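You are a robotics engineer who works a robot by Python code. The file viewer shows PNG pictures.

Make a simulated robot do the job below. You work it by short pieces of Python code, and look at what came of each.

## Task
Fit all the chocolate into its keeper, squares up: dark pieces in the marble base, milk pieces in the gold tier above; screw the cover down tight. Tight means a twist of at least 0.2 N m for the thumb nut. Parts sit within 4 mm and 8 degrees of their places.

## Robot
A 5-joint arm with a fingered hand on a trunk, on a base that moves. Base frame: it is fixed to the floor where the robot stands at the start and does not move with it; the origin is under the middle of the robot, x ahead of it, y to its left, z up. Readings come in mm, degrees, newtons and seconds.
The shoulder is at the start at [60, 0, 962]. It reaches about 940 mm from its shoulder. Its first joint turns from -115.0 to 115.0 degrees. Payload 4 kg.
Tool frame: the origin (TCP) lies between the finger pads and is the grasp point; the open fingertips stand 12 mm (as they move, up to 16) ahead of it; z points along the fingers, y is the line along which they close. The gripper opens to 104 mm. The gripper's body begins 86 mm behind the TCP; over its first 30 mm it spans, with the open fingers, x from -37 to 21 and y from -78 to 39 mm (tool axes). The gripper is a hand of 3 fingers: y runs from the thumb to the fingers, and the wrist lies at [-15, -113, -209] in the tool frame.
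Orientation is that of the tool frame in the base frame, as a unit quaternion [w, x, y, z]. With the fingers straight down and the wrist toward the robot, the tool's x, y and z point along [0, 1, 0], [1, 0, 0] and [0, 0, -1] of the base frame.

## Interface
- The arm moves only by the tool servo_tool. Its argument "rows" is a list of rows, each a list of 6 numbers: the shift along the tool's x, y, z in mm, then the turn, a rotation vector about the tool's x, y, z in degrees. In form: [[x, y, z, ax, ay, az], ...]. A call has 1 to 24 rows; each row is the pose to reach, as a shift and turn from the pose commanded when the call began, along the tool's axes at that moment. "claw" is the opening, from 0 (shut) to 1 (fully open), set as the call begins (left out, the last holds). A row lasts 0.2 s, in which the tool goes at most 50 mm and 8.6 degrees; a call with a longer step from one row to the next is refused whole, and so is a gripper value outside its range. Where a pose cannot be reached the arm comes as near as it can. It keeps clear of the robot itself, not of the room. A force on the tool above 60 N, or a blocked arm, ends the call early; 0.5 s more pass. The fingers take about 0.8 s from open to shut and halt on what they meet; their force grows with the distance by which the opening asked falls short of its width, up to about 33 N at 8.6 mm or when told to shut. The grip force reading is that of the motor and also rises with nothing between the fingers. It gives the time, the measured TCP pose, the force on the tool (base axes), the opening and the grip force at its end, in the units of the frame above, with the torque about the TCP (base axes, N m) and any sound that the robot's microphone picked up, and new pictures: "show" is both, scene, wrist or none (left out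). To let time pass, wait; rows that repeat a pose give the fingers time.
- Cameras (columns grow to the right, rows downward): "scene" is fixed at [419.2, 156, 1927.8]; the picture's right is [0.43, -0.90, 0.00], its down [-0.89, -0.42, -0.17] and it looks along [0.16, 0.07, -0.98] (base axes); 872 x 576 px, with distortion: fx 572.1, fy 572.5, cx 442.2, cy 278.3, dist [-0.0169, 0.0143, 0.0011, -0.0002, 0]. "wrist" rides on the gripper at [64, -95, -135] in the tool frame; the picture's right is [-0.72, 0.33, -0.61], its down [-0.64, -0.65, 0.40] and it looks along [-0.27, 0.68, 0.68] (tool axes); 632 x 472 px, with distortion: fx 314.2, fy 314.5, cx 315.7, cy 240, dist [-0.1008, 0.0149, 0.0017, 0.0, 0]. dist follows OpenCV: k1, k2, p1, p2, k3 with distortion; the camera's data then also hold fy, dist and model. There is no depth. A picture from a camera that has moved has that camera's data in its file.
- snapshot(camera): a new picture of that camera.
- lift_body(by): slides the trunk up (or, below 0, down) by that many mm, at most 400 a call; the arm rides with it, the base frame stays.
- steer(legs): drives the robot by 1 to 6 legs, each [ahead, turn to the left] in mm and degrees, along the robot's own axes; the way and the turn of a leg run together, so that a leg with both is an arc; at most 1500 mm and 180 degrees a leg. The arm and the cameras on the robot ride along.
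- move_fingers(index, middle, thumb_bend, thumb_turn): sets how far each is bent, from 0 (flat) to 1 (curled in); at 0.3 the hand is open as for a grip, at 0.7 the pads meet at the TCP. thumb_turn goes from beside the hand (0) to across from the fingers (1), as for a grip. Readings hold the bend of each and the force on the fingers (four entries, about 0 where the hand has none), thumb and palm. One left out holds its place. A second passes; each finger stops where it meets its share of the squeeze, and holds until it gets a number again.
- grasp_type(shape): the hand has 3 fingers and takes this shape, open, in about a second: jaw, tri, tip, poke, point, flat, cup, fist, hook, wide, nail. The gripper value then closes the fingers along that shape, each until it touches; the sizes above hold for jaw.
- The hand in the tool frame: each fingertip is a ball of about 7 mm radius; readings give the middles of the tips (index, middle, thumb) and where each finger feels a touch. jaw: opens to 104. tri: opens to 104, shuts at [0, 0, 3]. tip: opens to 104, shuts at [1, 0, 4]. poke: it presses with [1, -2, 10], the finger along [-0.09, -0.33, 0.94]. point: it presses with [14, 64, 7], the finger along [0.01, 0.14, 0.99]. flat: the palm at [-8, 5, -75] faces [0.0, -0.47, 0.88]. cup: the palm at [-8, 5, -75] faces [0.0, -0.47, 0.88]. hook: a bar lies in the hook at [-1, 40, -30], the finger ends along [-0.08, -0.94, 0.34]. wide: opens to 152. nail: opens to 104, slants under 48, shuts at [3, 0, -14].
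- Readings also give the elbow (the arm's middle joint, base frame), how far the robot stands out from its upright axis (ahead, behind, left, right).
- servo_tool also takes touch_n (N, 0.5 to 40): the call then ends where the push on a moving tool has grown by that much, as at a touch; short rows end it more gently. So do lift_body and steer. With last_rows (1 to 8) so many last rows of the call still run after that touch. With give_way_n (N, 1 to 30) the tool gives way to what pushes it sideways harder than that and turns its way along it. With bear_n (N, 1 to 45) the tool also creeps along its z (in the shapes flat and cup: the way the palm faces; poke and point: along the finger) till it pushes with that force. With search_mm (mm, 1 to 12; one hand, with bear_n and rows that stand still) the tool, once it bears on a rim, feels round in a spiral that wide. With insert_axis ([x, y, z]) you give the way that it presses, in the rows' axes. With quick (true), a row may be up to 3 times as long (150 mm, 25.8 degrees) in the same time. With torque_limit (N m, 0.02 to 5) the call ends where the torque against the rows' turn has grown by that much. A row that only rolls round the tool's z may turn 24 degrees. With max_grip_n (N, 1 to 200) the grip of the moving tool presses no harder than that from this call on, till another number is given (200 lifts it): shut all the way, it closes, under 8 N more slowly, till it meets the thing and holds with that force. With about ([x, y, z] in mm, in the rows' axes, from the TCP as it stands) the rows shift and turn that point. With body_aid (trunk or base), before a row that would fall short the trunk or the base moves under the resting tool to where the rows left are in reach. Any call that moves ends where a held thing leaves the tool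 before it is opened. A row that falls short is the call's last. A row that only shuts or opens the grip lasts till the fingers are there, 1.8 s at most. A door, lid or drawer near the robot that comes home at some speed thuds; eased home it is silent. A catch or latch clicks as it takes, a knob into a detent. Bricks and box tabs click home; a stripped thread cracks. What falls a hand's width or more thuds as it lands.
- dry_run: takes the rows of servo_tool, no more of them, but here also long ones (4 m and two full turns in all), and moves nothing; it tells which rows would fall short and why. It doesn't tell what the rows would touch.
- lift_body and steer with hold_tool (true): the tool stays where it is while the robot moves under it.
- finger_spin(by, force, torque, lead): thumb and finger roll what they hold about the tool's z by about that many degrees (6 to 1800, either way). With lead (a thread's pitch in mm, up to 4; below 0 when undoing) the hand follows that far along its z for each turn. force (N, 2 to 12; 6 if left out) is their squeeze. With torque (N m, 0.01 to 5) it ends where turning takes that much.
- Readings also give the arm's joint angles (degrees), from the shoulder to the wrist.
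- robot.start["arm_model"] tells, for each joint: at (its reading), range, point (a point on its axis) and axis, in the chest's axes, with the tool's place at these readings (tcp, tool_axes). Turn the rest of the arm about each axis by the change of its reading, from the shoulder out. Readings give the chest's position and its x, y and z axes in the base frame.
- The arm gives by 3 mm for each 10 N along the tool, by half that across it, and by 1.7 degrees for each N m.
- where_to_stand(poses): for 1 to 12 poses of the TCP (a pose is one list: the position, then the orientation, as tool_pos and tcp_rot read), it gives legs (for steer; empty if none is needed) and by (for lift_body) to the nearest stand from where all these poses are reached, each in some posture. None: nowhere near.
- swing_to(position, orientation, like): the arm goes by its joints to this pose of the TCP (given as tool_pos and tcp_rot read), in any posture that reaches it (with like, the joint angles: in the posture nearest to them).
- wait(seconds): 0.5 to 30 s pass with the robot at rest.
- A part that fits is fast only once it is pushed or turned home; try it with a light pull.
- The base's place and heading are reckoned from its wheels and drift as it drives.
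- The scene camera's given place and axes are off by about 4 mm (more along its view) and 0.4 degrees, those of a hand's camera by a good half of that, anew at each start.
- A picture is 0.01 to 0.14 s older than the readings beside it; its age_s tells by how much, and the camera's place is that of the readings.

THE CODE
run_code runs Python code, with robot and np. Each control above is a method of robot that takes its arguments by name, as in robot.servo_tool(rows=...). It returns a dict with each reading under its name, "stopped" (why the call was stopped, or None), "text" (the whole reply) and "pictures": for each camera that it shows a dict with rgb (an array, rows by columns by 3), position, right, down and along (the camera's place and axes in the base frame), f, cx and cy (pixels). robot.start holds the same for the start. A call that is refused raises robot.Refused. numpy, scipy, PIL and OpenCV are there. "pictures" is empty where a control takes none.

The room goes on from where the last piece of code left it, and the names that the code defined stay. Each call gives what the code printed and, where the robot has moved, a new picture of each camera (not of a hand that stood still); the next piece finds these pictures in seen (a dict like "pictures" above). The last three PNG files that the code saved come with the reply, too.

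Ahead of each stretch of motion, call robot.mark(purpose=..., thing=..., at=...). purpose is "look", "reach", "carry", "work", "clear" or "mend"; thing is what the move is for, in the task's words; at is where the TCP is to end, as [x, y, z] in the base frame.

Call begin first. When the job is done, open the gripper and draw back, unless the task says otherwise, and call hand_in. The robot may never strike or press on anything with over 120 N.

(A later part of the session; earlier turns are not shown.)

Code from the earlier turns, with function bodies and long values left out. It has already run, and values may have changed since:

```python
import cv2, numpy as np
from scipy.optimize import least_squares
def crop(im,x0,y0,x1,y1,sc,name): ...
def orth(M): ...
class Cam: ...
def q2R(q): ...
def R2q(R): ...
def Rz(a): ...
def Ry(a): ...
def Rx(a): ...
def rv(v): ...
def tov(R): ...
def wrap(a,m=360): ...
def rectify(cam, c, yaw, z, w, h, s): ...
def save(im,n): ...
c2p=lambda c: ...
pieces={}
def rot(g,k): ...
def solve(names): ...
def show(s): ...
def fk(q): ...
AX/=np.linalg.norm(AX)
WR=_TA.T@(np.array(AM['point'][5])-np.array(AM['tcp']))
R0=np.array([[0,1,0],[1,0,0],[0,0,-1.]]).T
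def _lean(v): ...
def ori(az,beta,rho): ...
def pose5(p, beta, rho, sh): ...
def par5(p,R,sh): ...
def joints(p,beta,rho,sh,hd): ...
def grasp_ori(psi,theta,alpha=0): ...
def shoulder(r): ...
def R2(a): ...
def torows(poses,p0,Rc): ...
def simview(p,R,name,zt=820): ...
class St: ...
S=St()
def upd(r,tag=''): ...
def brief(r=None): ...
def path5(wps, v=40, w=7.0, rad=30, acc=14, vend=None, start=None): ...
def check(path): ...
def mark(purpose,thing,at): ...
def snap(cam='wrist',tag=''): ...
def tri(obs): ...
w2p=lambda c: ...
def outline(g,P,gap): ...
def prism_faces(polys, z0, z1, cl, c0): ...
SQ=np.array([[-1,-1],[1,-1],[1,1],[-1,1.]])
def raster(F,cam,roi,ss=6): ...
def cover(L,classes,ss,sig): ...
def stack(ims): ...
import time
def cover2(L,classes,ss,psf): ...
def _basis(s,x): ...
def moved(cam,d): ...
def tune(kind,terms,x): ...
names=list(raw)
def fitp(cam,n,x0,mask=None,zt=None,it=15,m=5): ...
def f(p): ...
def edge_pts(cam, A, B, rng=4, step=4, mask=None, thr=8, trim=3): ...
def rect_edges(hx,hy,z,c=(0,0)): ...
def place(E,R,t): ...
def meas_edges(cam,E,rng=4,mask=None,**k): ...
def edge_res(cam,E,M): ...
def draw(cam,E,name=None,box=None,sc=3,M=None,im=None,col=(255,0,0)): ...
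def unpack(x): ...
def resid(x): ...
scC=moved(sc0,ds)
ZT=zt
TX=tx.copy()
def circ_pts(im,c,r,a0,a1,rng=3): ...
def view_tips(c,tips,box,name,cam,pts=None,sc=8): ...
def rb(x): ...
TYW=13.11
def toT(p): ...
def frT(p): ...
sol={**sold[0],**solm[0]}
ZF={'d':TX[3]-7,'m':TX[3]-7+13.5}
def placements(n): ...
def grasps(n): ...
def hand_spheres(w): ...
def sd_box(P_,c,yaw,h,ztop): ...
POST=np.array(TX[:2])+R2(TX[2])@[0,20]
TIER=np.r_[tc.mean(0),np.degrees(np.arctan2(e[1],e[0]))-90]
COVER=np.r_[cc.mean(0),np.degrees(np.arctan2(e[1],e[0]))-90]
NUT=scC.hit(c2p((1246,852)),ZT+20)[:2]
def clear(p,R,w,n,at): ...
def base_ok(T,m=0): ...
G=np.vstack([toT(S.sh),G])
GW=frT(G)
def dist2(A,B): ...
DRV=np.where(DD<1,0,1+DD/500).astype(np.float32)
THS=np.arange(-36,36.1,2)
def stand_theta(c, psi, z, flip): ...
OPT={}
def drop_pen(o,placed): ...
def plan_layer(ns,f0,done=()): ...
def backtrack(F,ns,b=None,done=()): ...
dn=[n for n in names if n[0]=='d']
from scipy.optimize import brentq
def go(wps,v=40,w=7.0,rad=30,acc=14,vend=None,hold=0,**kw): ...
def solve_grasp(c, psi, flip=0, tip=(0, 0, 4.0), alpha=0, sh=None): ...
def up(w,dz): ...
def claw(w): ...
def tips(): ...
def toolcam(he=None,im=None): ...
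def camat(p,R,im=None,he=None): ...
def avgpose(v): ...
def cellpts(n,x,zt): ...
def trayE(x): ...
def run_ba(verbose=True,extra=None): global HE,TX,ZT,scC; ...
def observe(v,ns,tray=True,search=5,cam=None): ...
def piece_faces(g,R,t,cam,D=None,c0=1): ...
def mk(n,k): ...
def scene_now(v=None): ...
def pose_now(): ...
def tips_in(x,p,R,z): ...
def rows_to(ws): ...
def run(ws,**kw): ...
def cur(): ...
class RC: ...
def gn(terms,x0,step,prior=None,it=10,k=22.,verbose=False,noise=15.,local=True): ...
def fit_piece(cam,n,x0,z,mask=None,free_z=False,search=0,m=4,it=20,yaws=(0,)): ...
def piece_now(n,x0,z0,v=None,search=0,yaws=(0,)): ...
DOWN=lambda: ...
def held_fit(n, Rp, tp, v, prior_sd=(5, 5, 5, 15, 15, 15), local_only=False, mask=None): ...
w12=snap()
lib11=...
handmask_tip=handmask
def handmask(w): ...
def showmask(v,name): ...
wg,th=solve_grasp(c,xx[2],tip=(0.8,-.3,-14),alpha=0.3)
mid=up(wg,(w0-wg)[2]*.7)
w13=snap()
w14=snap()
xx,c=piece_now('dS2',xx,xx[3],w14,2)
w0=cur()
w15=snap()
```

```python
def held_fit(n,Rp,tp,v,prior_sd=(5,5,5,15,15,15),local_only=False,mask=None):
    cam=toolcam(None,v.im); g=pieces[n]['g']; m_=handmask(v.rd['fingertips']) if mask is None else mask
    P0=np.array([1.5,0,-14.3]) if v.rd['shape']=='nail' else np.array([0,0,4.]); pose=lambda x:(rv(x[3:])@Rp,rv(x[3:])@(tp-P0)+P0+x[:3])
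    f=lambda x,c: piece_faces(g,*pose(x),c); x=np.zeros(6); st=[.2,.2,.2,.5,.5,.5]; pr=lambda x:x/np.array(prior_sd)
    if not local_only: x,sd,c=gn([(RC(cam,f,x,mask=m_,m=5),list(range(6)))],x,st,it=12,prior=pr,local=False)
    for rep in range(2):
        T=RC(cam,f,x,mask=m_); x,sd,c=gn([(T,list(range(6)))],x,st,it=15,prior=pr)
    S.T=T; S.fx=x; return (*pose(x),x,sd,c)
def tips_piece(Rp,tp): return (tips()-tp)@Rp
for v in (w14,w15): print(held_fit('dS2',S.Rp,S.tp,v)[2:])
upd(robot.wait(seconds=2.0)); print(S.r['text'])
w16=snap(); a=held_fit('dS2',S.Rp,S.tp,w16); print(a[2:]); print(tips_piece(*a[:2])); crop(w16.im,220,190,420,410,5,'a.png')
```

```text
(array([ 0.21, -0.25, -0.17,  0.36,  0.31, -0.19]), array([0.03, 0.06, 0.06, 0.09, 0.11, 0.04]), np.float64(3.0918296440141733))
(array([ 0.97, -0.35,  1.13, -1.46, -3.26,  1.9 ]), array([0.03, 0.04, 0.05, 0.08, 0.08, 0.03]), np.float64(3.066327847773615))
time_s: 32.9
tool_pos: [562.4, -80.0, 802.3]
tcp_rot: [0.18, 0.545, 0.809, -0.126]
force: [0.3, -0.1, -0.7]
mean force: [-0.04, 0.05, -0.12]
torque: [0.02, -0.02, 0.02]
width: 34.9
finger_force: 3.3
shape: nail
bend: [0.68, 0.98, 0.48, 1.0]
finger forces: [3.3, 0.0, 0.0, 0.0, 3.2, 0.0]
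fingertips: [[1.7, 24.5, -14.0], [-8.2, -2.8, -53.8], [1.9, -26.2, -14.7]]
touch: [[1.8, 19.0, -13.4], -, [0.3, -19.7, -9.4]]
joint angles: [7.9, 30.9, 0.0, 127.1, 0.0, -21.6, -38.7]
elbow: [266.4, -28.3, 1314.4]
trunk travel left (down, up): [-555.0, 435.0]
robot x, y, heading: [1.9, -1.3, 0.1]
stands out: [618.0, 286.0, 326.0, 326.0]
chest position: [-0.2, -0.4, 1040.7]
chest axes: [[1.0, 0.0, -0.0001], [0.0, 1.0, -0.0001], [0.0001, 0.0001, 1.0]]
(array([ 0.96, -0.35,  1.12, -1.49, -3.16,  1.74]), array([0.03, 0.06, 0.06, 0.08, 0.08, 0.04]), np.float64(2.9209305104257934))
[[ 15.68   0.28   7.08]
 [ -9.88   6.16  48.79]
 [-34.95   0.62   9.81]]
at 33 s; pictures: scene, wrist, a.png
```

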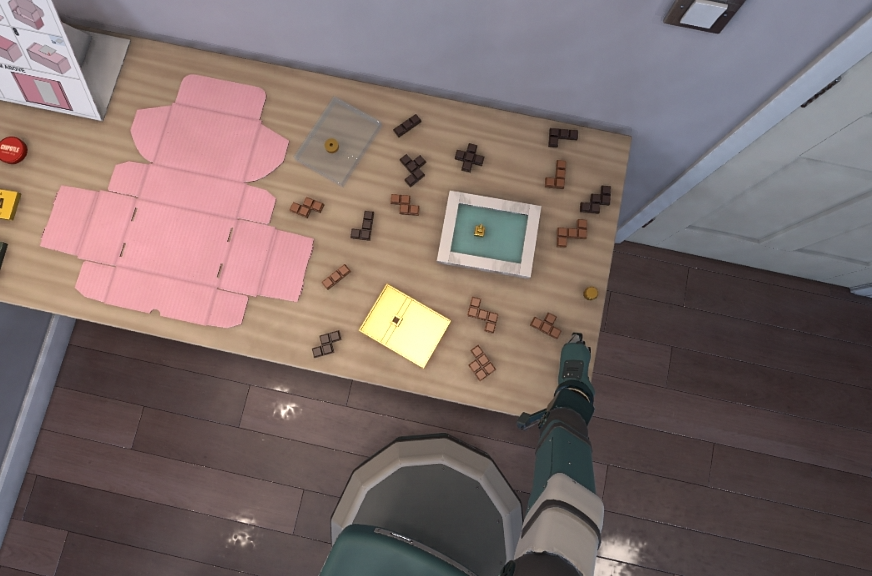

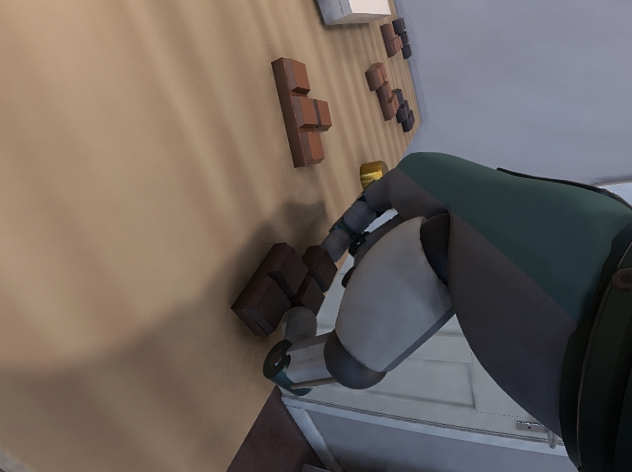

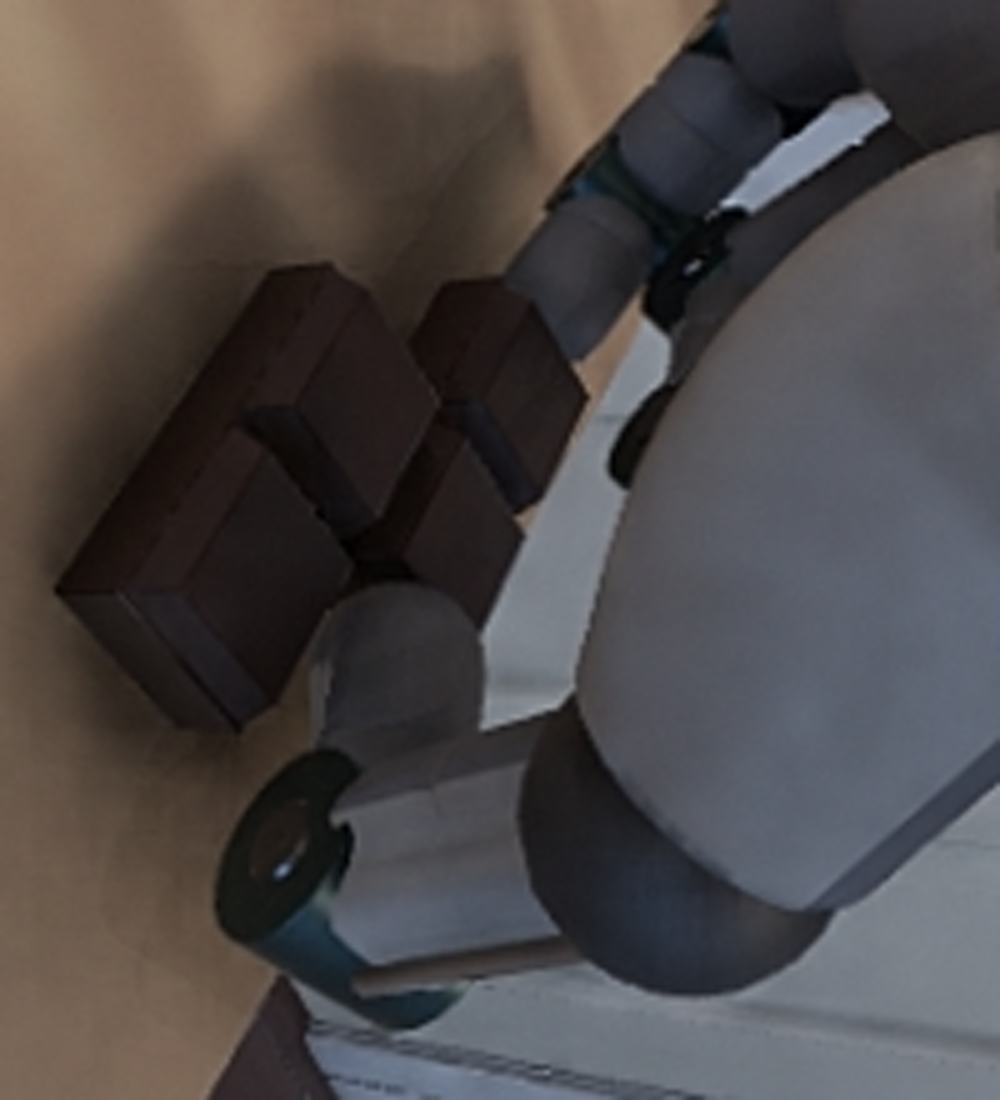

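```python
S.Rp,S.tp=a[0],a[1]
names=[n for n in names if n!='old']+['old']
real=[n for n in names if n!='old']
TIP=np.array([1.5,0,-14.3]); ZC=7.7
def grasps(n):
    g=pieces[n]['g']; cs=set(map(tuple,g.tolist())); com=g.mean(0)*20; out=[]
    for ax in (0,1):
        o=1-ax; runs={}
        for v in sorted(set(g[:,o])):
            u=sorted(c[ax] for c in cs if c[o]==v); runs[v]=(u[0],u[-1])
        for v,(a,b) in runs.items():
            if b-a>1: continue
            lo,hi=v*20-4.,v*20+4.
            for s_ in (-1,1):
                nb=runs.get(v+s_)
                if nb==(a,b): lo,hi=(v*20-10,hi) if s_<0 else (lo,v*20+10)
                elif nb and (nb[0]<a or nb[1]>b): lo,hi=(v*20-1.,hi) if s_<0 else (lo,v*20+1.)
            c=np.zeros(2); c[ax]=(a+b)*10; c[o]=np.clip(com[o],lo,hi)
            for d in (0,180):
                e=dict(c=c,dir=90*ax+d,w=(b-a+1)*20-1.,off=abs(c[o]-com[o]),kind='face')
                if not any(np.allclose(c,x['c']) and x['dir']==e['dir'] for x in out): out.append(e)
    cor=[]
    for i in range(-4,5):
        for j in range(-4,5):
            for s_ in SQ.astype(int):
                if (i,j) not in cs and (i+s_[0],j) in cs and (i,j+s_[1]) in cs: cor.append((np.array([i,j])*20+s_*(10.5-6.5),s_))
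    for A,sa in cor:
        for B,sb in cor:
            d=B-A; L=np.linalg.norm(d)
            if (sa==-sb).all() and L<52 and (d*sa>L*.3).all():
                out.append(dict(c=(A+B)/2,dir=np.degrees(np.arctan2(d[1],d[0])),w=L-12.5,off=abs(d[0]*(com-A)[1]-d[1]*(com-A)[0])/L,kind='corner'))
    return out
def hand_spheres(w):
    h=w/2+6; S_=[]
    def seg(a,b,r0,r1,n=4):
        for t in np.linspace(0,1,n): S_.append([*(np.array(a)*(1-t)+np.array(b)*t),r0*(1-t)+r1*t])
    seg((1.5,h,-14.3),(2,h+18,-20),7.6,9); seg((2,h+18,-20),(4,h+33,-42),9.5,10); seg((4,h+33,-42),(8,50,-78),10,11)
    seg((1.5,-h,-14.3),(0,-h-22,-20),7.6,10); seg((3,-h-22,-20),(-3,-h-22,-20),10,10,2); seg((0,-h-22,-20),(0,-(h+22)*.6-12,-50),10,12); seg((0,-(h+22)*.6-10,-56),(0,-20,-85),16,18)
    seg((-9,-4,-49),(-10,13,-41),7,9); seg((-10,13,-41),(-11,36,-45),9,9.5); seg((-11,36,-45),(-11,48,-75),9.5,10)
    seg((-8,30,-90),(-8,-60,-130),28,35); seg((57,-94,-140),(57,-110,-155),25,25,2); seg((-15,-71,-153),(-15,-113,-209),45,55,3)
    return np.array(S_)
def lift_needed(P_,r,c,yaw,h,ztop):
    q=np.maximum(np.abs((P_[:,:2]-c)@R2(yaw))-h,0); d2=(q**2).sum(1)
    return np.max(np.where(d2<r*r,ztop+np.sqrt(np.maximum(r*r-d2,0))-P_[:,2],-99))
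def update_world():
    global POST,ZF
    POST=np.array(TX[:2])+R2(TX[2])@[0,20]; ZF={'d':TX[3]-7,'m':TX[3]-7+13.5}
update_world()
GONE=set()
def clear(p,R,w,n,at):
    H=hand_spheres(w); P_=H[:,:3]@R.T+p; r=H[:,3]
    d=[sd_box(P_,POST,TX[2],[3.5,3.5],ZT+79)-r,sd_box(P_,POST,TX[2],[9,9],ZF[n[0]]+11.5)-r,1030-toT(P_)[:,0]-r]
    if at=='pick':
        d+=[sd_box(P_,TX[:2],TX[2],TX[6:8],TX[3])-r,sd_box(P_,COVER[:2],COVER[2],[58,78],ZT+32)-r,sd_box(P_,NUT,0,[12,12],ZT+22)-r,(P_[:,2]-ZT-r+4)[8:]*np.where(np.arange(len(r))[8:]<19,9,1)+0]
        if n[0]=='d': d.append(sd_box(P_,TIER[:2],TIER[2],[54,74],ZT+13)-r)
        for m in real:
            if m!=n and m not in GONE and not(n[0]=='m' and m[0]=='d'):
                for c in cellpts(m,pieces[m]['x'],ZT):
                    if np.linalg.norm(c[:2]-p[:2])<90: d.append(sd_box(P_,c[:2],pieces[m]['x'][2],[9.5,9.5],ZT+11.7)-r)
    return min(x.min() for x in d)
def stand_theta(c,psi,z,flip):
    err=[];rr=[]
    for th in THS:
        R=grasp_ori(psi,th); w=np.r_[c,z]+R@(WR-TIP); a=R@AX; d=w[:2]-GW
        err.append(wrap(np.degrees(np.arctan2(a[1],a[0])-np.arctan2(d[:,1],d[:,0]))+180*flip)); rr.append(np.linalg.norm(d,axis=1))
    err=np.array(err); rr=np.array(rr); th=np.full(len(GW),np.nan); r=th.copy()
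    for k in range(len(THS)-1):
        m=(err[k]*err[k+1]<=0)&(abs(err[k])<20); f=err[k][m]/(err[k][m]-err[k+1][m]); th[m]=THS[k]+2*f; r[m]=rr[k][m]
    bad=~((r>(430 if flip else 305))&(r<685))
    if flip: bad|=abs(th)<9
    th[bad]=np.nan; return th,r
def drops(n,c2t,ps2t,th,w):
    R=grasp_ori(ps2t,th); H=hand_spheres(w+3); P_=(H[:,:3]-TIP)@R.T+np.r_[c2t,ZC]; r=H[:,3]; rw=22 if n[0]=='d' else 2.5
    out={'rim':max(lift_needed(P_,r,np.array(c),0,h,7.) for c,h in [((50.5+rw/2,0),(rw/2,75)),((-50.5-rw/2,0),(rw/2,75)),((0,70.5+rw/2),(55,rw/2)),((0,-70.5-rw/2),(55,rw/2))])}
    for m in real:
        if m[0]==n[0] and m!=n: out[m]=max(lift_needed(P_,r,np.array(c)*20.,0,[7.5,7.5],11.7) for c in sol[m][0])
    return out
def build_opts(ns):
  for n in ns:
    x=pieces[n]['x']; OPT[n]=[]
    for k,o in placements(n):
        for g in grasps(n):
            if g['off']>14.5: continue
            c1=x[:2]+R2(x[2])@g['c']; ps1=x[2]+g['dir']; c2t=o*20+R2(90*k)@g['c']; c2=TX[:2]+R2(TX[2])@c2t; ps2=TX[2]+90*k+g['dir']
            for f1,f2 in ((0,0),(1,0),(0,1)):
                t1,r1=stand_theta(c1,ps1,ZT+ZC,f1); t2,r2=stand_theta(c2,ps2,ZF[n[0]]+ZC,f2)
                M=abs(t1[:,None]-t2[None])<1.5
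                if not M.any(): continue
                cl=np.array([[clear(np.r_[c1,ZT+ZC]-grasp_ori(ps1,t)@TIP,grasp_ori(ps1,t),min(g['w']+9,47),n,'pick'),clear(np.r_[c2,ZF[n[0]]+ZC+6]-grasp_ori(ps2,t)@TIP,grasp_ori(ps2,t),g['w']+5,n,'place')] for t in THS]).min(1)
                c_=np.interp(np.nan_to_num(t1),THS,cl)
                ca=(t1/25)**2*.8+np.maximum(r1-640,0)/60+np.where(c_<1.5,99,np.maximum(5-c_,0)*.25); cb=np.maximum(r2-640,0)/60
                C=np.where(M,DRV+ca[:,None]+cb[None],999).astype(np.float32)+(g['off']/10)**2*.8+f1+1.5*f2
                if C.min()>90: continue
                OPT[n].append(dict(k=k,o=o,g=g,f1=f1,f2=f2,C=C,t1=t1,t2=t2,r1=r1,r2=r2,cl=cl,dr=drops(n,c2t,90*k+g['dir'],0,g['w']),ps2=wrap(90*k+g['dir']),c2t=c2t))
    print(n,len(OPT[n]),[(round(float(o['C'].min()),1),int(o['ps2']),int(o['g']['w']),round(float(o['g']['off'])),o['f1'],o['f2']) for o in sorted(OPT[n],key=lambda o:o['C'].min())[:7]])
def drop_pen(o,placed): return round(.12*max([0,o['dr']['rim']]+[o['dr'][m] for m in placed]),2)
GONE={'dS2'}; build_opts([n for n in real if n!='dS2'])
def target(n,k,o,d=(0,0,0),dz=0,tx=None):
    tx=TX if tx is None else tx
    cg=pieces[n]['g'].mean(0)*20; yaw=90*k+d[2]; t=o*20+R2(90*k)@cg+np.array(d[:2])-R2(yaw)@cg
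    return Rz(tx[2]+yaw),np.r_[tx[:2]+R2(tx[2])@t,tx[3]+ZF[n[0]]-TX[3]+dz]
def tool_for(Rd,td): R=Rd@S.Rp.T; return td-R@S.tp,R
print(placements('dS2'))
p,R=tool_for(*target('dS2',*placements('dS2')[0])); w=p+R@WR; a_=R@AX; u=a_[:2]/np.linalg.norm(a_[:2])
print(p,np.degrees(np.arctan2(u[1],u[0]))-TYW,[toT(w[:2]-u*r) for r in (450,550,600,650,680)])
```

```text
dI 3 [(2.8, 0, 19, 0, 0, 0), (3.5, 0, 19, 10, 0, 0), (3.6, 0, 19, 10, 0, 0)]
dF 2 [(2.6, 0, 39, 3, 0, 0), (3.5, -20, 21, 6, 0, 0)]
dX 4 [(0.1, 45, 32, 0, 0, 0), (4.2, -135, 32, 0, 0, 1), (4.3, 45, 32, 0, 0, 0), (6.9, -135, 32, 0, 0, 1)]
dL1 1 [(6.1, 0, 19, 14, 0, 0)]
dW 2 [(1.9, 69, 21, 7, 0, 0), (2.0, 90, 39, 3, 0, 0)]
dL2 1 [(5.2, 0, 19, 14, 1, 0)]
dS1 3 [(0.7, 69, 21, 0, 0, 0), (3.4, 90, 39, 9, 0, 0), (4.6, -90, 39, 9, 0, 1)]
mS1 5 [(2.3, -20, 21, 0, 0, 0), (4.5, 90, 39, 0, 0, 0), (4.5, 0, 39, 9, 0, 0), (4.8, 0, 39, 9, 0, 0), (6.0, -90, 39, 0, 0, 1)]
mS2 5 [(1.0, 90, 39, 9, 0, 0), (1.0, 90, 39, 9, 0, 0), (2.3, 110, 21, 0, 0, 0), (3.8, -90, 39, 9, 0, 1), (3.9, -90, 39, 9, 0, 1)]
mI 9 [(2.7, 90, 19, 0, 0, 0), (3.5, 90, 19, 10, 0, 0), (3.6, 90, 19, 10, 0, 0), (4.2, -90, 19, 0, 0, 1), (4.3, 90, 19, 0, 1, 0), (5.0, -90, 19, 10, 0, 1), (5.0, 90, 19, 10, 1, 0)]
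mL 2 [(4.3, 0, 19, 4, 0, 0), (5.1, 0, 39, 11, 0, 0)]
mZ1 1 [(3.2, 90, 19, 0, 0, 0)]
mZ2 0 []
mT 1 [(4.5, 0, 19, 14, 0, 0)]
mP 5 [(1.6, 0, 39, 0, 0, 0), (1.9, 0, 39, 6, 0, 0), (4.3, 90, 39, 11, 0, 0), (5.2, 0, 39, 0, 1, 0), (5.3, 0, 39, 6, 1, 0)]
[(0, array([0, 2])), (2, array([-2,  3]))]
[702.81 221.01 814.43] -25.75806810034539 [array([222.03, 312.58]), array([131.97, 356.03]), array([ 86.93, 377.76]), array([ 41.9 , 399.49]), array([ 14.88, 412.53])]
at 33 s; pictures: none, as the robot has not moved
```

```python
def backtrack(F,ns,b=None,done=()):
    s=frozenset(ns); b=F[s][0].argmin() if b is None else b; print('cost',F[s][0][b]); out=[]
    while s:
        n,oi,a,prev=F[s][1][b]; s=s-{n}; out.append((n,oi,a,b,drop_pen(OPT[n][oi],list(s)+list(done)))); b=prev
    print('from',G[b])
    for n,oi,a,b,dp in out[::-1]:
        o=OPT[n][oi]; print(n,'opt',oi,o['g']['kind'],'ps2 %.0f'%o['ps2'],'c2',o['c2t'],'w %.0f'%o['g']['w'],'off %.0f'%o['g']['off'],'flip',o['f1'],o['f2'],'th %.0f'%o['t1'][a],'pick',G[a],'r %.0f'%o['r1'][a],'place',G[b],'r %.0f'%o['r2'][b],'clear %.1f'%np.interp(o['t1'][a],THS,o['cl']),'drop %.1f'%(dp/.12))
    return out[::-1]
def line_stands(w,u,tol=16):
    d=w[:2]-GW; r=d@u; e=np.abs(d@[-u[1],u[0]]); return np.where((e<tol)&(r>305)&(r<680),0,1e4).astype(np.float32)
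f0=line_stands(w,u); rest=[n for n in dn if n!='dS2']; Fd=plan_layer(rest,f0,['dS2']); pd_=backtrack(Fd,rest,None,['dS2'])
```

```text
cost 34.130604
from [150. 350.]
dF opt 0 face ps2 0 c2 [-10. -41.] w 39 off 3 flip 0 0 th 19 pick [150. 350.] r 592 place [ 150. -340.] r 534 clear 15.4 drop 4.7
dS1 opt 1 corner ps2 69 c2 [30. 20.] w 22 off 0 flip 0 0 th 2 pick [ 630. -490.] r 682 place [ 630. -490.] r 439 clear 9.4 drop 0.0
dI opt 1 face ps2 0 c2 [-40. -20.] w 19 off 0 flip 0 0 th 13 pick [ 630. -490.] r 665 place [  90. -250.] r 537 clear 16.0 drop 11.6
dW opt 1 corner ps2 69 c2 [-30.  20.] w 22 off 7 flip 0 0 th -5 pick [ 690. -640.] r 379 place [ 480. -520.] r 495 clear 5.6 drop 11.6
dX opt 0 corner ps2 45 c2 [ 20. -20.] w 33 off 0 flip 0 0 th 9 pick [ 480. -520.] r 624 place [ 480. -520.] r 476 clear 16.3 drop 11.6
dL1 opt 0 face ps2 0 c2 [ 40. -41.] w 19 off 14 flip 0 0 th -29 pick [ 690. -640.] r 496 place [150. 380.] r 610 clear 14.8 drop 11.6
dL2 opt 0 face ps2 0 c2 [40. 41.] w 19 off 14 flip 1 0 th -11 pick [150. 380.] r 667 place [ 60. 230.] r 625 clear 2.2 drop 11.6
at 33 s; pictures: none, as the robot has not moved
```

```python
def steer(legs,**kw):
    r=robot.steer(legs=[[float(a),float(b)] for a,b in legs],**kw); upd(r,'steer'); S.stand=getattr(S,'stand',0)+1; brief()
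    if r['stopped']: print(r['text'])
    return r
mark('carry','dark chocolate S piece',p)
w0=cur(); go([up(w0,40),np.r_[frT([570,-150]),905,w0[3],w0[4]]],v=30,acc=10)
steer([(0,-92)],hold_tool=True); print(S.r['text'])
w17=snap(); a=held_fit('dS2',S.Rp,S.tp,w17); print(a[2:])
```

```text
t 35.0 p [589.9, -17.4, 906.2] az -0.6 b 43.7 rho -38.6 oop -0.24 F [0.4, 0.5, -0.5] w 34.9 ff 3.3 stop None base [1.9, -1.3, 0.1] ch [-0.3, -0.4, 1040.7]
t 37.4 p [589.9, -17.1, 905.8] az 0.2 b 43.3 rho -38.0 oop -0.12 F [0.2, 0.1, 0.3] w 34.9 ff 3.3 stop None base [1.0, 2.6, -7.9] ch [-0.3, -0.3, 1040.7]
time_s: 37.4
tool_pos: [589.9, -17.1, 905.8]
tcp_rot: [0.186, 0.491, 0.844, -0.112]
force: [0.2, 0.1, 0.3]
torque: [0.0, 0.01, 0.01]
width: 34.9
finger_force: 3.3
shape: nail
bend: [0.68, 0.98, 0.48, 1.0]
finger forces: [3.2, 0.0, 0.0, 0.1, 3.1, 0.1]
fingertips: [[1.7, 24.5, -14.0], [-8.2, -2.8, -53.8], [1.9, -26.2, -14.7]]
touch: [[2.4, 18.7, -13.9], -, [-0.4, -20.2, -10.4]]
joint angles: [-8.0, 18.2, 0.0, 122.5, 0.0, -4.1, -38.1]
elbow: [200.8, -7.6, 1345.5]
trunk travel left (down, up): [-555.0, 435.0]
robot x, y, heading: [1.0, 2.6, -7.9]
stands out: [631.0, 286.0, 326.0, 326.0]
chest position: [-0.3, -0.3, 1040.7]
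chest axes: [[0.9905, -0.1372, 0.0], [0.1372, 0.9905, -0.0002], [0.0, 0.0002, 1.0]]
cut short: leg 1
(array([-0.08,  0.39,  0.65, -0.69, -2.24,  0.07]), array([0.01, 0.02, 0.03, 0.05, 0.05, 0.02]), np.float64(3.0981478528398467))
at 37 s; pictures: scene, wrist
```

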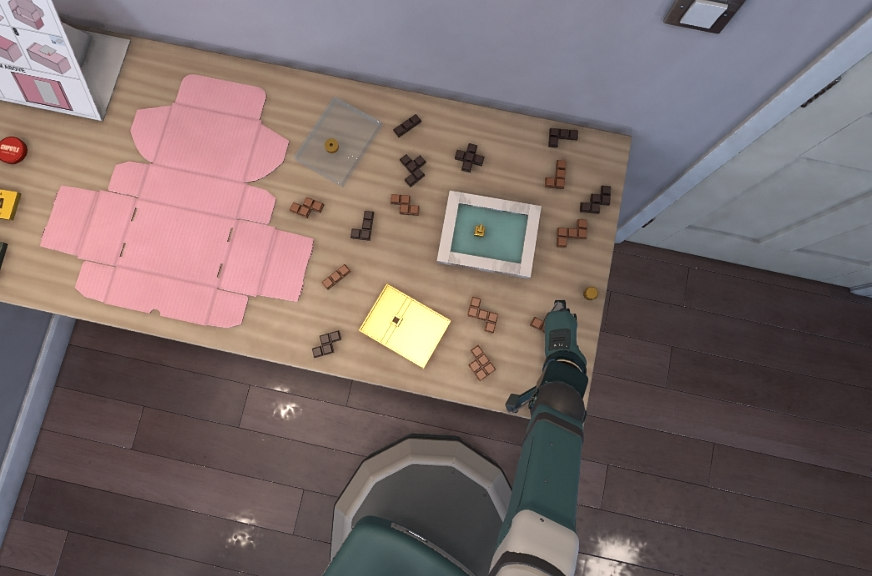

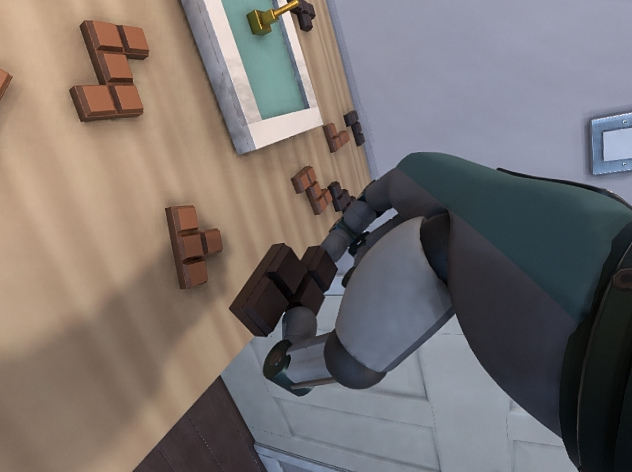

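```python
lib12=r'''
def arc_wps(az1,r1,z1,beta,rho,n=4):
    d=S.p[:2]-S.sh[:2]; a0=np.degrees(np.arctan2(d[1],d[0])); r0=np.linalg.norm(d); da=wrap(az1-S.hd)-wrap(a0-S.hd); out=[]
    for t in np.arange(1,n+1)/n:
        out.append(np.r_[S.sh[:2]+R2(a0+da*t)@[r0+(r1-r0)*t,0],S.p[2]+(z1-S.p[2])*t,S.beta+(beta-S.beta)*t,S.rho+(rho-S.rho)*t])
    return out
def basepose(): return np.r_[S.sh[:2]-R2(S.hd)@[60,0],S.hd]
def after(b,legs):
    b=np.array(b,float)
    for d,a in legs:
        b[:2]+=R2(b[2]+a/2)@[d*np.sinc(a/360),0]; b[2]+=a
    return b
def shof(b): return b[:2]+R2(b[2])@[60,0]
'''
open('lib12.py','w').write(lib12); exec(lib12)
S.Rp,S.tp=a[0],a[1]
mark('carry','dark chocolate S piece',p)
go(arc_wps(S.hd+76,630,910,S.beta,S.rho),v=48,w=7,rad=120,acc=12)
steer([(0,-72)])
w18=snap(); a=held_fit('dS2',S.Rp,S.tp,w18); print(a[2:]); print(S.r['stands out'])
```

```text
t 41.8 p [292.9, 576.8, 908.0] az 69.1 b 43.4 rho -37.8 oop 0.02 F [0.2, 0.2, 0.5] w 33.6 ff 3.8 stop None base [1.0, 2.6, -7.9] ch [-0.3, -0.3, 1040.7]
t 45.3 p [639.5, -94.7, 909.1] az -2.3 b 43.4 rho -37.7 oop -0.17 F [0.1, 0.4, 0.5] w 33.6 ff 2.9 stop None base [-0.0, -2.8, -79.6] ch [-0.0, -0.2, 1040.7]
(array([-0.63,  0.12,  0.91, -0.11, -2.55, -0.48]), array([0.01, 0.02, 0.03, 0.05, 0.05, 0.02]), np.float64(3.074835718184318))
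[286.0, 286.0, 669.0, 326.0]
at 45 s; pictures: scene, wrist
```

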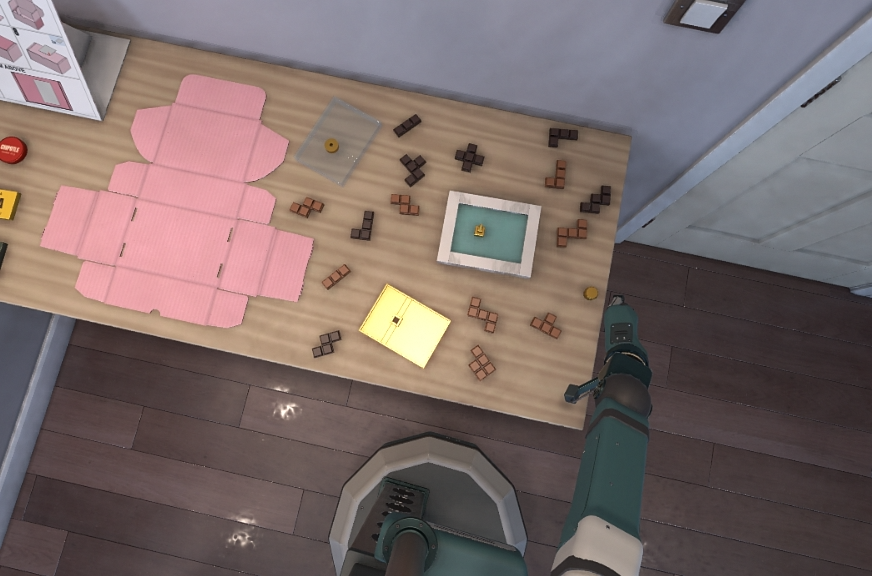

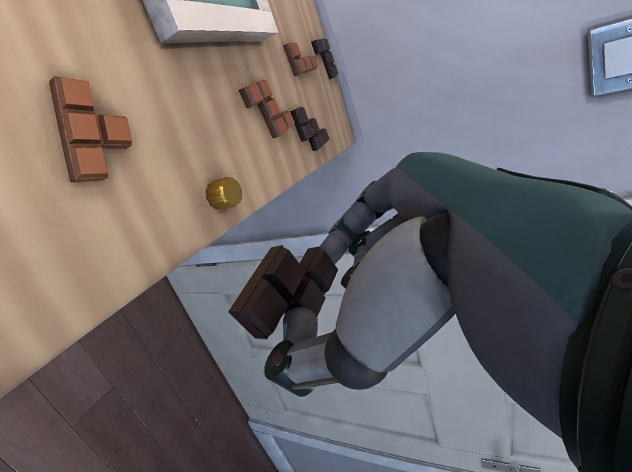

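```python
print(S.r['text']); S.Rp,S.tp=a[0],a[1]; print(tips_piece(S.Rp,S.tp)); print(tov(S.R@S.Rp))
crop(w18.im,220,210,380,400,6,'a.png'); s4=snap('scene'); crop(s4.im,320,420,560,576,5,'b.png')
for z in (250,600,900): print(z,[toT(scC.hit(np.array(u,float),z)) for u in [(383,478),(428,487),(410,514),(410,530),(470,540),(500,548)]])
```

```text
time_s: 45.3
tool_pos: [639.5, -94.7, 909.1]
tcp_rot: [0.183, 0.511, 0.832, -0.115]
force: [0.1, 0.4, 0.5]
torque: [-0.01, 0.0, 0.0]
width: 33.6
finger_force: 2.9
shape: nail
bend: [0.68, 0.97, 0.48, 1.0]
finger forces: [3.5, 0.0, 0.0, 0.0, 3.3, 0.1]
fingertips: [[1.8, 23.4, -13.2], [-8.2, -2.8, -53.8], [1.2, -24.6, -14.5]]
touch: [[2.6, 18.4, -12.9], -, [-0.5, -19.1, -9.3]]
joint angles: [-77.0, 30.7, 0.0, 101.3, 0.0, 4.6, -37.9]
elbow: [215.7, -68.2, 1315.0]
trunk travel left (down, up): [-555.0, 435.0]
robot x, y, heading: [-0.0, -2.8, -79.6]
stands out: [286.0, 286.0, 669.0, 326.0]
chest position: [-0.0, -0.2, 1040.7]
chest axes: [[0.1837, -0.983, 0.0002], [0.983, 0.1837, -0.0004], [0.0004, 0.0003, 1.0]]
[[ 14.09   1.06   7.37]
 [ -9.81   3.98  50.44]
 [-33.76   1.34  11.36]]
[-6.66 -4.47 27.55]
250 [array([144.71, 157.71]), array([147.7 ,  29.11]), array([67.22, 62.63]), array([26.29, 53.42]), array([  35.59, -114.13]), array([  32.57, -199.12])]
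600 [array([207.47, 136.35]), array([209.83,  34.59]), array([146.15,  61.11]), array([113.77,  53.82]), array([121.13, -78.75]), array([ 118.74, -145.99])]
900 [array([261.26, 118.03]), array([263.09,  39.29]), array([213.81,  59.81]), array([188.75,  54.17]), array([194.45, -48.42]), array([ 192.6 , -100.45])]
at 45 s; pictures: a.png, b.png
```

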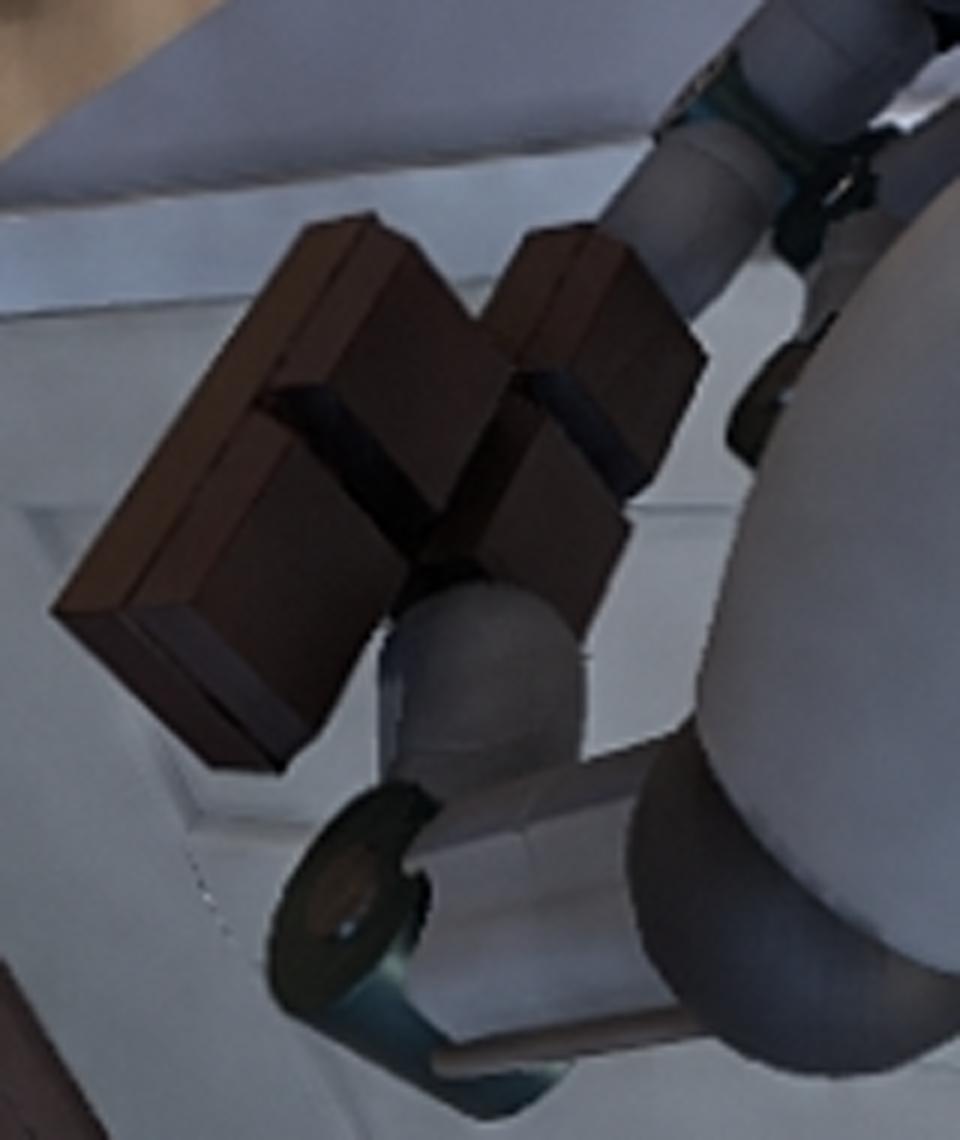

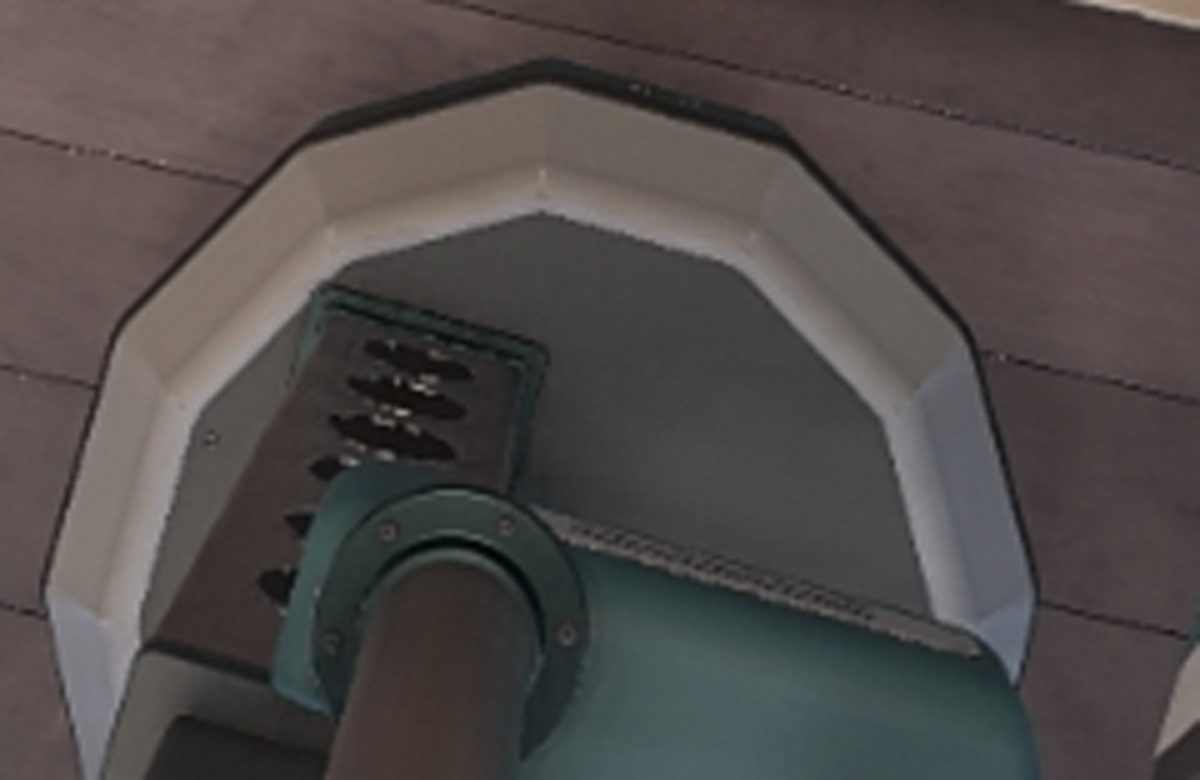

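```python
def shoulder_line(p,R,flip=0):
    w=p+R@WR; a_=R@AX; u=a_[:2]/np.linalg.norm(a_[:2])*(-1 if flip else 1); return w,u
def line_err(sh,w,u): d=w[:2]-sh; return np.degrees(np.arctan2(d@[-u[1],u[0]],d@u)),np.linalg.norm(d)
Rd,td=target('dS2',0,np.array([0,2]))
b0=basepose(); print(toT(b0[:2]),b0[2]-TYW)
for sag in (0,-2):
    Rp=Ry(sag)@S.Rp; R=Rd@Rp.T; p=tool_for(Rd,td)[0]; w,u=shoulder_line(p,R); print(sag,np.degrees(np.arctan2(u[1],u[0]))-TYW,tov(R0.T@Rz(-TX[2])@R))
    for turn in (-15,-22,-28):
        d=brentq(lambda d:line_err(shof(after(b0,[(d,turn)])),w,u)[0],-900,0); b=after(b0,[(d,turn)]); print('  ',turn,d,toT(b[:2]),b[2]-TYW,toT(shof(b)),line_err(shof(b),w,u))
```

```text
[-0.05 -0.19] -92.52483417028192
0 -21.6669580273636 [  3.12 -17.51   0.07]
   -15 -398.51212954279185 [ 69.13 391.11] -107.52483417028192 [ 51.06 333.9 ] (np.float64(4.316370855174152e-15), np.float64(623.1936129664479))
   -22 -395.6721856614247 [ 91.92 382.15] -114.52483417028192 [ 67.02 327.56] (np.float64(3.3812505120805695e-15), np.float64(606.0245307641103))
   -28 -394.121602629825 [110.94 373.9 ] -120.52483417028192 [ 80.47 322.22] (np.float64(1.9530180957337947e-14), np.float64(591.5503005830417))
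-2 -19.334376399983086 [  3.12 -15.51   0.13]
   -15 -365.9784207802203 [ 63.48 359.17] -107.52483417028192 [ 45.41 301.95] (np.float64(1.7029642940200391e-15), np.float64(620.0585106234472))
   -22 -364.0015078472029 [ 84.56 351.54] -114.52483417028192 [ 59.66 296.96] (np.float64(1.4640282994801792e-14), np.float64(604.9654444628445))
   -28 -363.05065433265315 [102.19 344.41] -120.52483417028192 [ 71.72 292.72] (np.float64(6.3919954245367475e-15), np.float64(592.181451804756))
at 45 s; pictures: none, as the robot has not moved
```

```python
mark('carry','dark chocolate S piece',p)
steer([(-368,-22)])
w19=snap(); a=held_fit('dS2',S.Rp,S.tp,w19); print(a[2:]); S.Rp,S.tp=a[0],a[1]; print(tips_piece(S.Rp,S.tp),S.r['finger forces'])
def fit_tray(v,cam,x0,rngs=(6,4,2,2),E=None,mask=None,prior=(20,20,3,3)):
    x=np.array(x0[:4],float); E=E or (lambda y:trayE(np.r_[y,TX[4:]]))
    for rng in rngs:
        M=meas_edges(cam,E(x),rng,mask=mask); o=least_squares(lambda y:np.r_[edge_res(cam,E(y),M),(y-x0[:4])/np.array(prior)*.3],x,loss='cauchy',f_scale=.25 if rng<3 else 1.); x=o.x
    S.M=M; return np.r_[x,TX[4:]],np.median(np.abs(o.fun)),len(o.fun)
cam=camat(S.p,S.R,w19.im); tx,e,k=fit_tray(w19,cam,TX,mask=handmask(S.r['fingertips'])); print(tx-TX,e,k); draw(cam,trayE(tx),'a.png',None,2,S.M)
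p,R=tool_for(*target('dS2',0,np.array([0,2]),tx=tx)); print(par5(p,R,S.sh))
```

```text
t 47.8 p [562.0, 38.4, 908.1] az -24.1 b 43.6 rho -37.9 oop -0.05 F [-0.2, -0.1, -0.4] w 33.6 ff 3.1 stop None base [1.7, 366.4, -100.9] ch [3.8, 363.4, 1042.7]
(array([-0.05,  0.06,  0.01, -0.19, -0.3 , -0.03]), array([0.01, 0.02, 0.02, 0.05, 0.06, 0.02]), np.float64(3.5396835731654237))
[[ 14.03   1.09   7.3 ]
 [ -9.75   3.83  50.45]
 [-33.82   1.42  11.42]] [3.4, 0.0, 0.0, 0.1, 3.3, 0.0]
[ 5.49 -4.83  1.11 -0.01  0.    0.    0.    0.  ] 0.09223534001251496 142
(np.float64(-6.47030476078375), np.float64(37.295352748875885), np.float64(-28.582128254090662), np.float64(-0.4891230891746199))
at 48 s; pictures: scene, wrist, a.png
```

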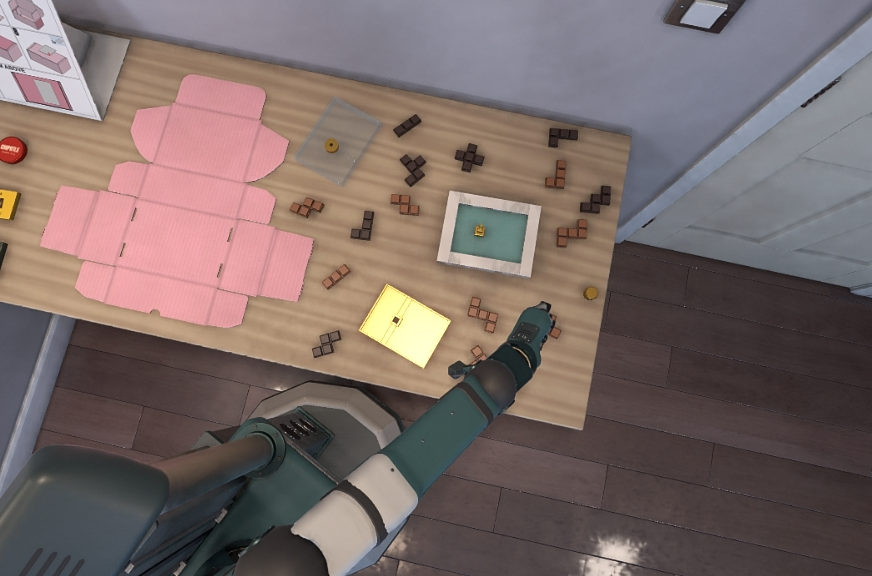

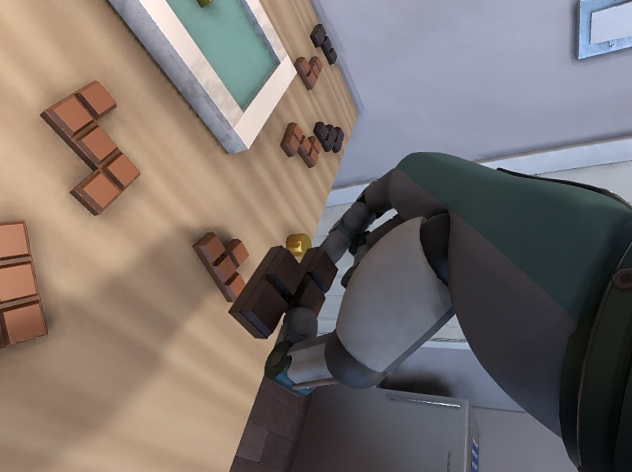

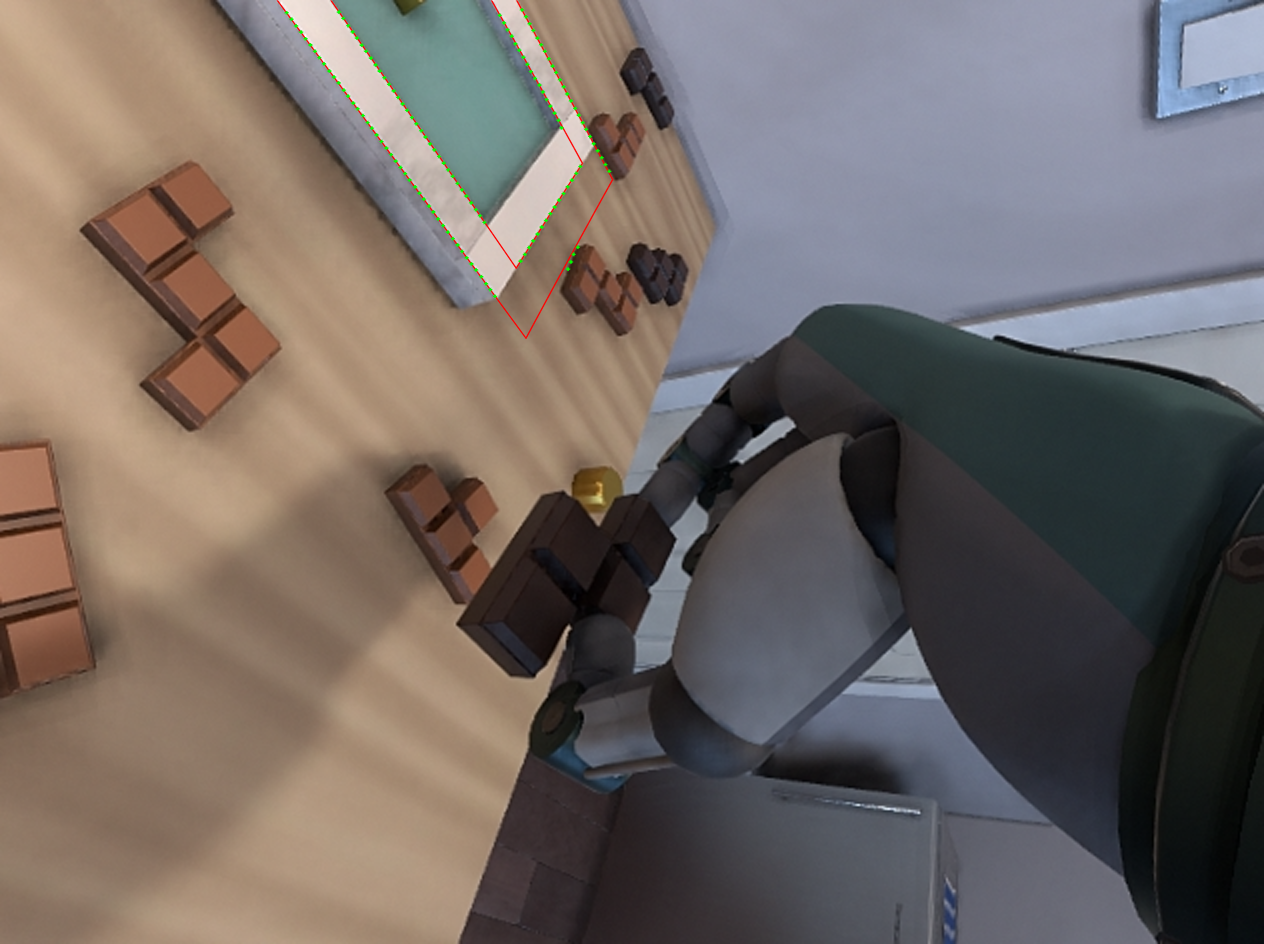

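```python
lib13=r'''
def rim_score(cam,x,hin,hout,mask,feat,d=2.):
    # brightness step across the rim's eight edges
    R=Rz(x[2]); t=np.array([x[0],x[1],0]); out=0; P_=[];W=[]
    for (hx,hy),sg in ((hin,1),(hout,-1)):
        for a,b in rect_edges(hx,hy,x[3]):
            e=(b-a)/np.linalg.norm(b-a); n=np.array([e[1],-e[0],0]); X=a+(b-a)*np.linspace(.05,.95,20)[:,None]
            P_+=[X+sg*n*d,X-sg*n*d]
    P_=np.array(P_)@R.T+t; p=cam.proj(P_); H,Wd=cam.im.shape[:2]; q=(P_-cam.t)@cam.R
    ok=(p[...,0]>0)&(p[...,0]<Wd-1)&(p[...,1]>0)&(p[...,1]<H-1)&(q[...,2]>20)&(np.hypot(q[...,0],q[...,1])<1.6*q[...,2]); i=np.clip(p[...,1].round().astype(int),0,H-1); j=np.clip(p[...,0].round().astype(int),0,Wd-1)
    if mask is not None: ok&=mask[i,j]
    v=feat[i,j]; return (np.clip(v[0::2]-v[1::2],-40,50)*(ok[0::2]&ok[1::2])).sum()
def find_tray(cam,x0,mask=None,span=30,yaws=(-1.5,0,1.5)):
    feat=cv2.GaussianBlur(cam.im.astype(np.float32).min(-1),(0,0),.8); best=(-1e9,None)
    for a in yaws:
        for dx in np.arange(-span,span+.1,2.):
            for dy in np.arange(-span,span+.1,2.):
                x=np.array(x0[:4])+[dx,dy,a,0]; s=rim_score(cam,x,TX[4:6],TX[6:8],mask,feat)
                if s>best[0]: best=(s,x)
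    return best[1]
def fit_tray(cam,x0,rngs=(4,3,2,2),E=None,mask=None,prior=(20,20,3,3)):
    x=np.array(x0[:4],float); E=E or (lambda y:trayE(np.r_[y,TX[4:]]))
    for rng in rngs:
        M=meas_edges(cam,E(x),rng,mask=mask); o=least_squares(lambda y:np.r_[edge_res(cam,E(y),M),(y-x0[:4])/np.array(prior)*.3],x,loss='cauchy',f_scale=.25 if rng<3 else 1.); x=o.x
    S.M=M; S.sd=np.sqrt(np.diag(np.linalg.inv(o.jac.T@o.jac)))*.3; return np.r_[x,TX[4:]],np.median(np.abs(o.fun)),len(o.fun)
# the map (world) against the wheel frame: S.OD = (dx,dy,dyaw,dz) about the base's middle
def set_odo(xw,xr):
    # xw: (x,y,yaw,z) of a thing in the map; xr: the same as seen in the robot's readings
    a=xr[2]-xw[2]; S.Ra=a; S.ta=np.array(xr[:2])-R2(a)@np.array(xw[:2]); S.za=xr[3]-xw[3]
def w2r(x):
    x=np.array(x,float); x[:2]=R2(S.Ra)@x[:2]+S.ta
    if len(x)>2: x[2]+=S.Ra
    if len(x)>3: x[3]+=S.za
    return x
def r2w(x):
    x=np.array(x,float); x[:2]=R2(-S.Ra)@(x[:2]-S.ta)
    if len(x)>2: x[2]-=S.Ra
    if len(x)>3: x[3]-=S.za
    return x
'''
open('lib13.py','w').write(lib13); exec(lib13)
m_=handmask(S.r['fingertips']); t=time.time(); x1=find_tray(cam,TX,m_); tx,e,k=fit_tray(cam,x1,mask=m_); print(time.time()-t,x1-TX[:4],tx-TX,e,k,S.sd)
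set_odo(TX,tx); print('base in map',r2w(basepose())-basepose())
for n in ('mZ2','mT'):
    print(n,fit_piece(cam,n,w2r(pieces[n]['x']),ZT+S.za,m_,True)[0]-np.r_[w2r(pieces[n]['x']),ZT+S.za])
p,R=tool_for(*target('dS2',0,np.array([0,2]),tx=tx)); print(p,par5(p,R,S.sh),S.hd)
def dry(ws): return robot.dry_run(rows=rows_to(ws))['text']
for rel in (90,95,100,105,110):
    for r_,z_ in ((700,830),(550,900)):
        print(rel,r_,dry(arc_wps(S.hd+rel,r_,z_,37,-28,3)).split('\n')[0][:230])
```

```text
0.9950883388519287 [-2.  18.   1.5  0. ] [-0.64 16.85  1.08 -0.18  0.    0.    0.    0.  ] 0.09439166552554364 152 [0.29 0.08 0.07 0.22]
base in map [ 3.7  -3.37 -1.08]
mZ2 [0.09 0.11 0.07 0.07]
mT [-0.26  0.65 -0.06  0.3 ]
[700.2  239.59 814.99] (np.float64(-4.468010453077882), np.float64(37.26411374632094), np.float64(-26.96108157809171), np.float64(-1.7215743499160183)) -101.04025295407628
90 700 every row is in reach
90 550 every row is in reach
95 700 every row is in reach
95 550 every row is in reach
100 700 every row is in reach
100 550 every row is in reach
105 700 every row is in reach
105 550 would fall short: row 3 (row 3: the arm would meet the robot's body; short by 22.0 mm and 2.0 degrees; the last pose is in reach with the trunk moved by 200.0 mm; with body_aid the robot looks for a place from which the rows are i
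110 700 every row is in reach
110 550 would fall short: row 3 (row 3: the arm would meet the robot's body; short by 71.0 mm and 6.0 degrees; the last pose is in reach with the trunk moved by 250.0 mm; with body_aid the robot looks for a place from which the rows are i
at 48 s; pictures: scene, wrist
```

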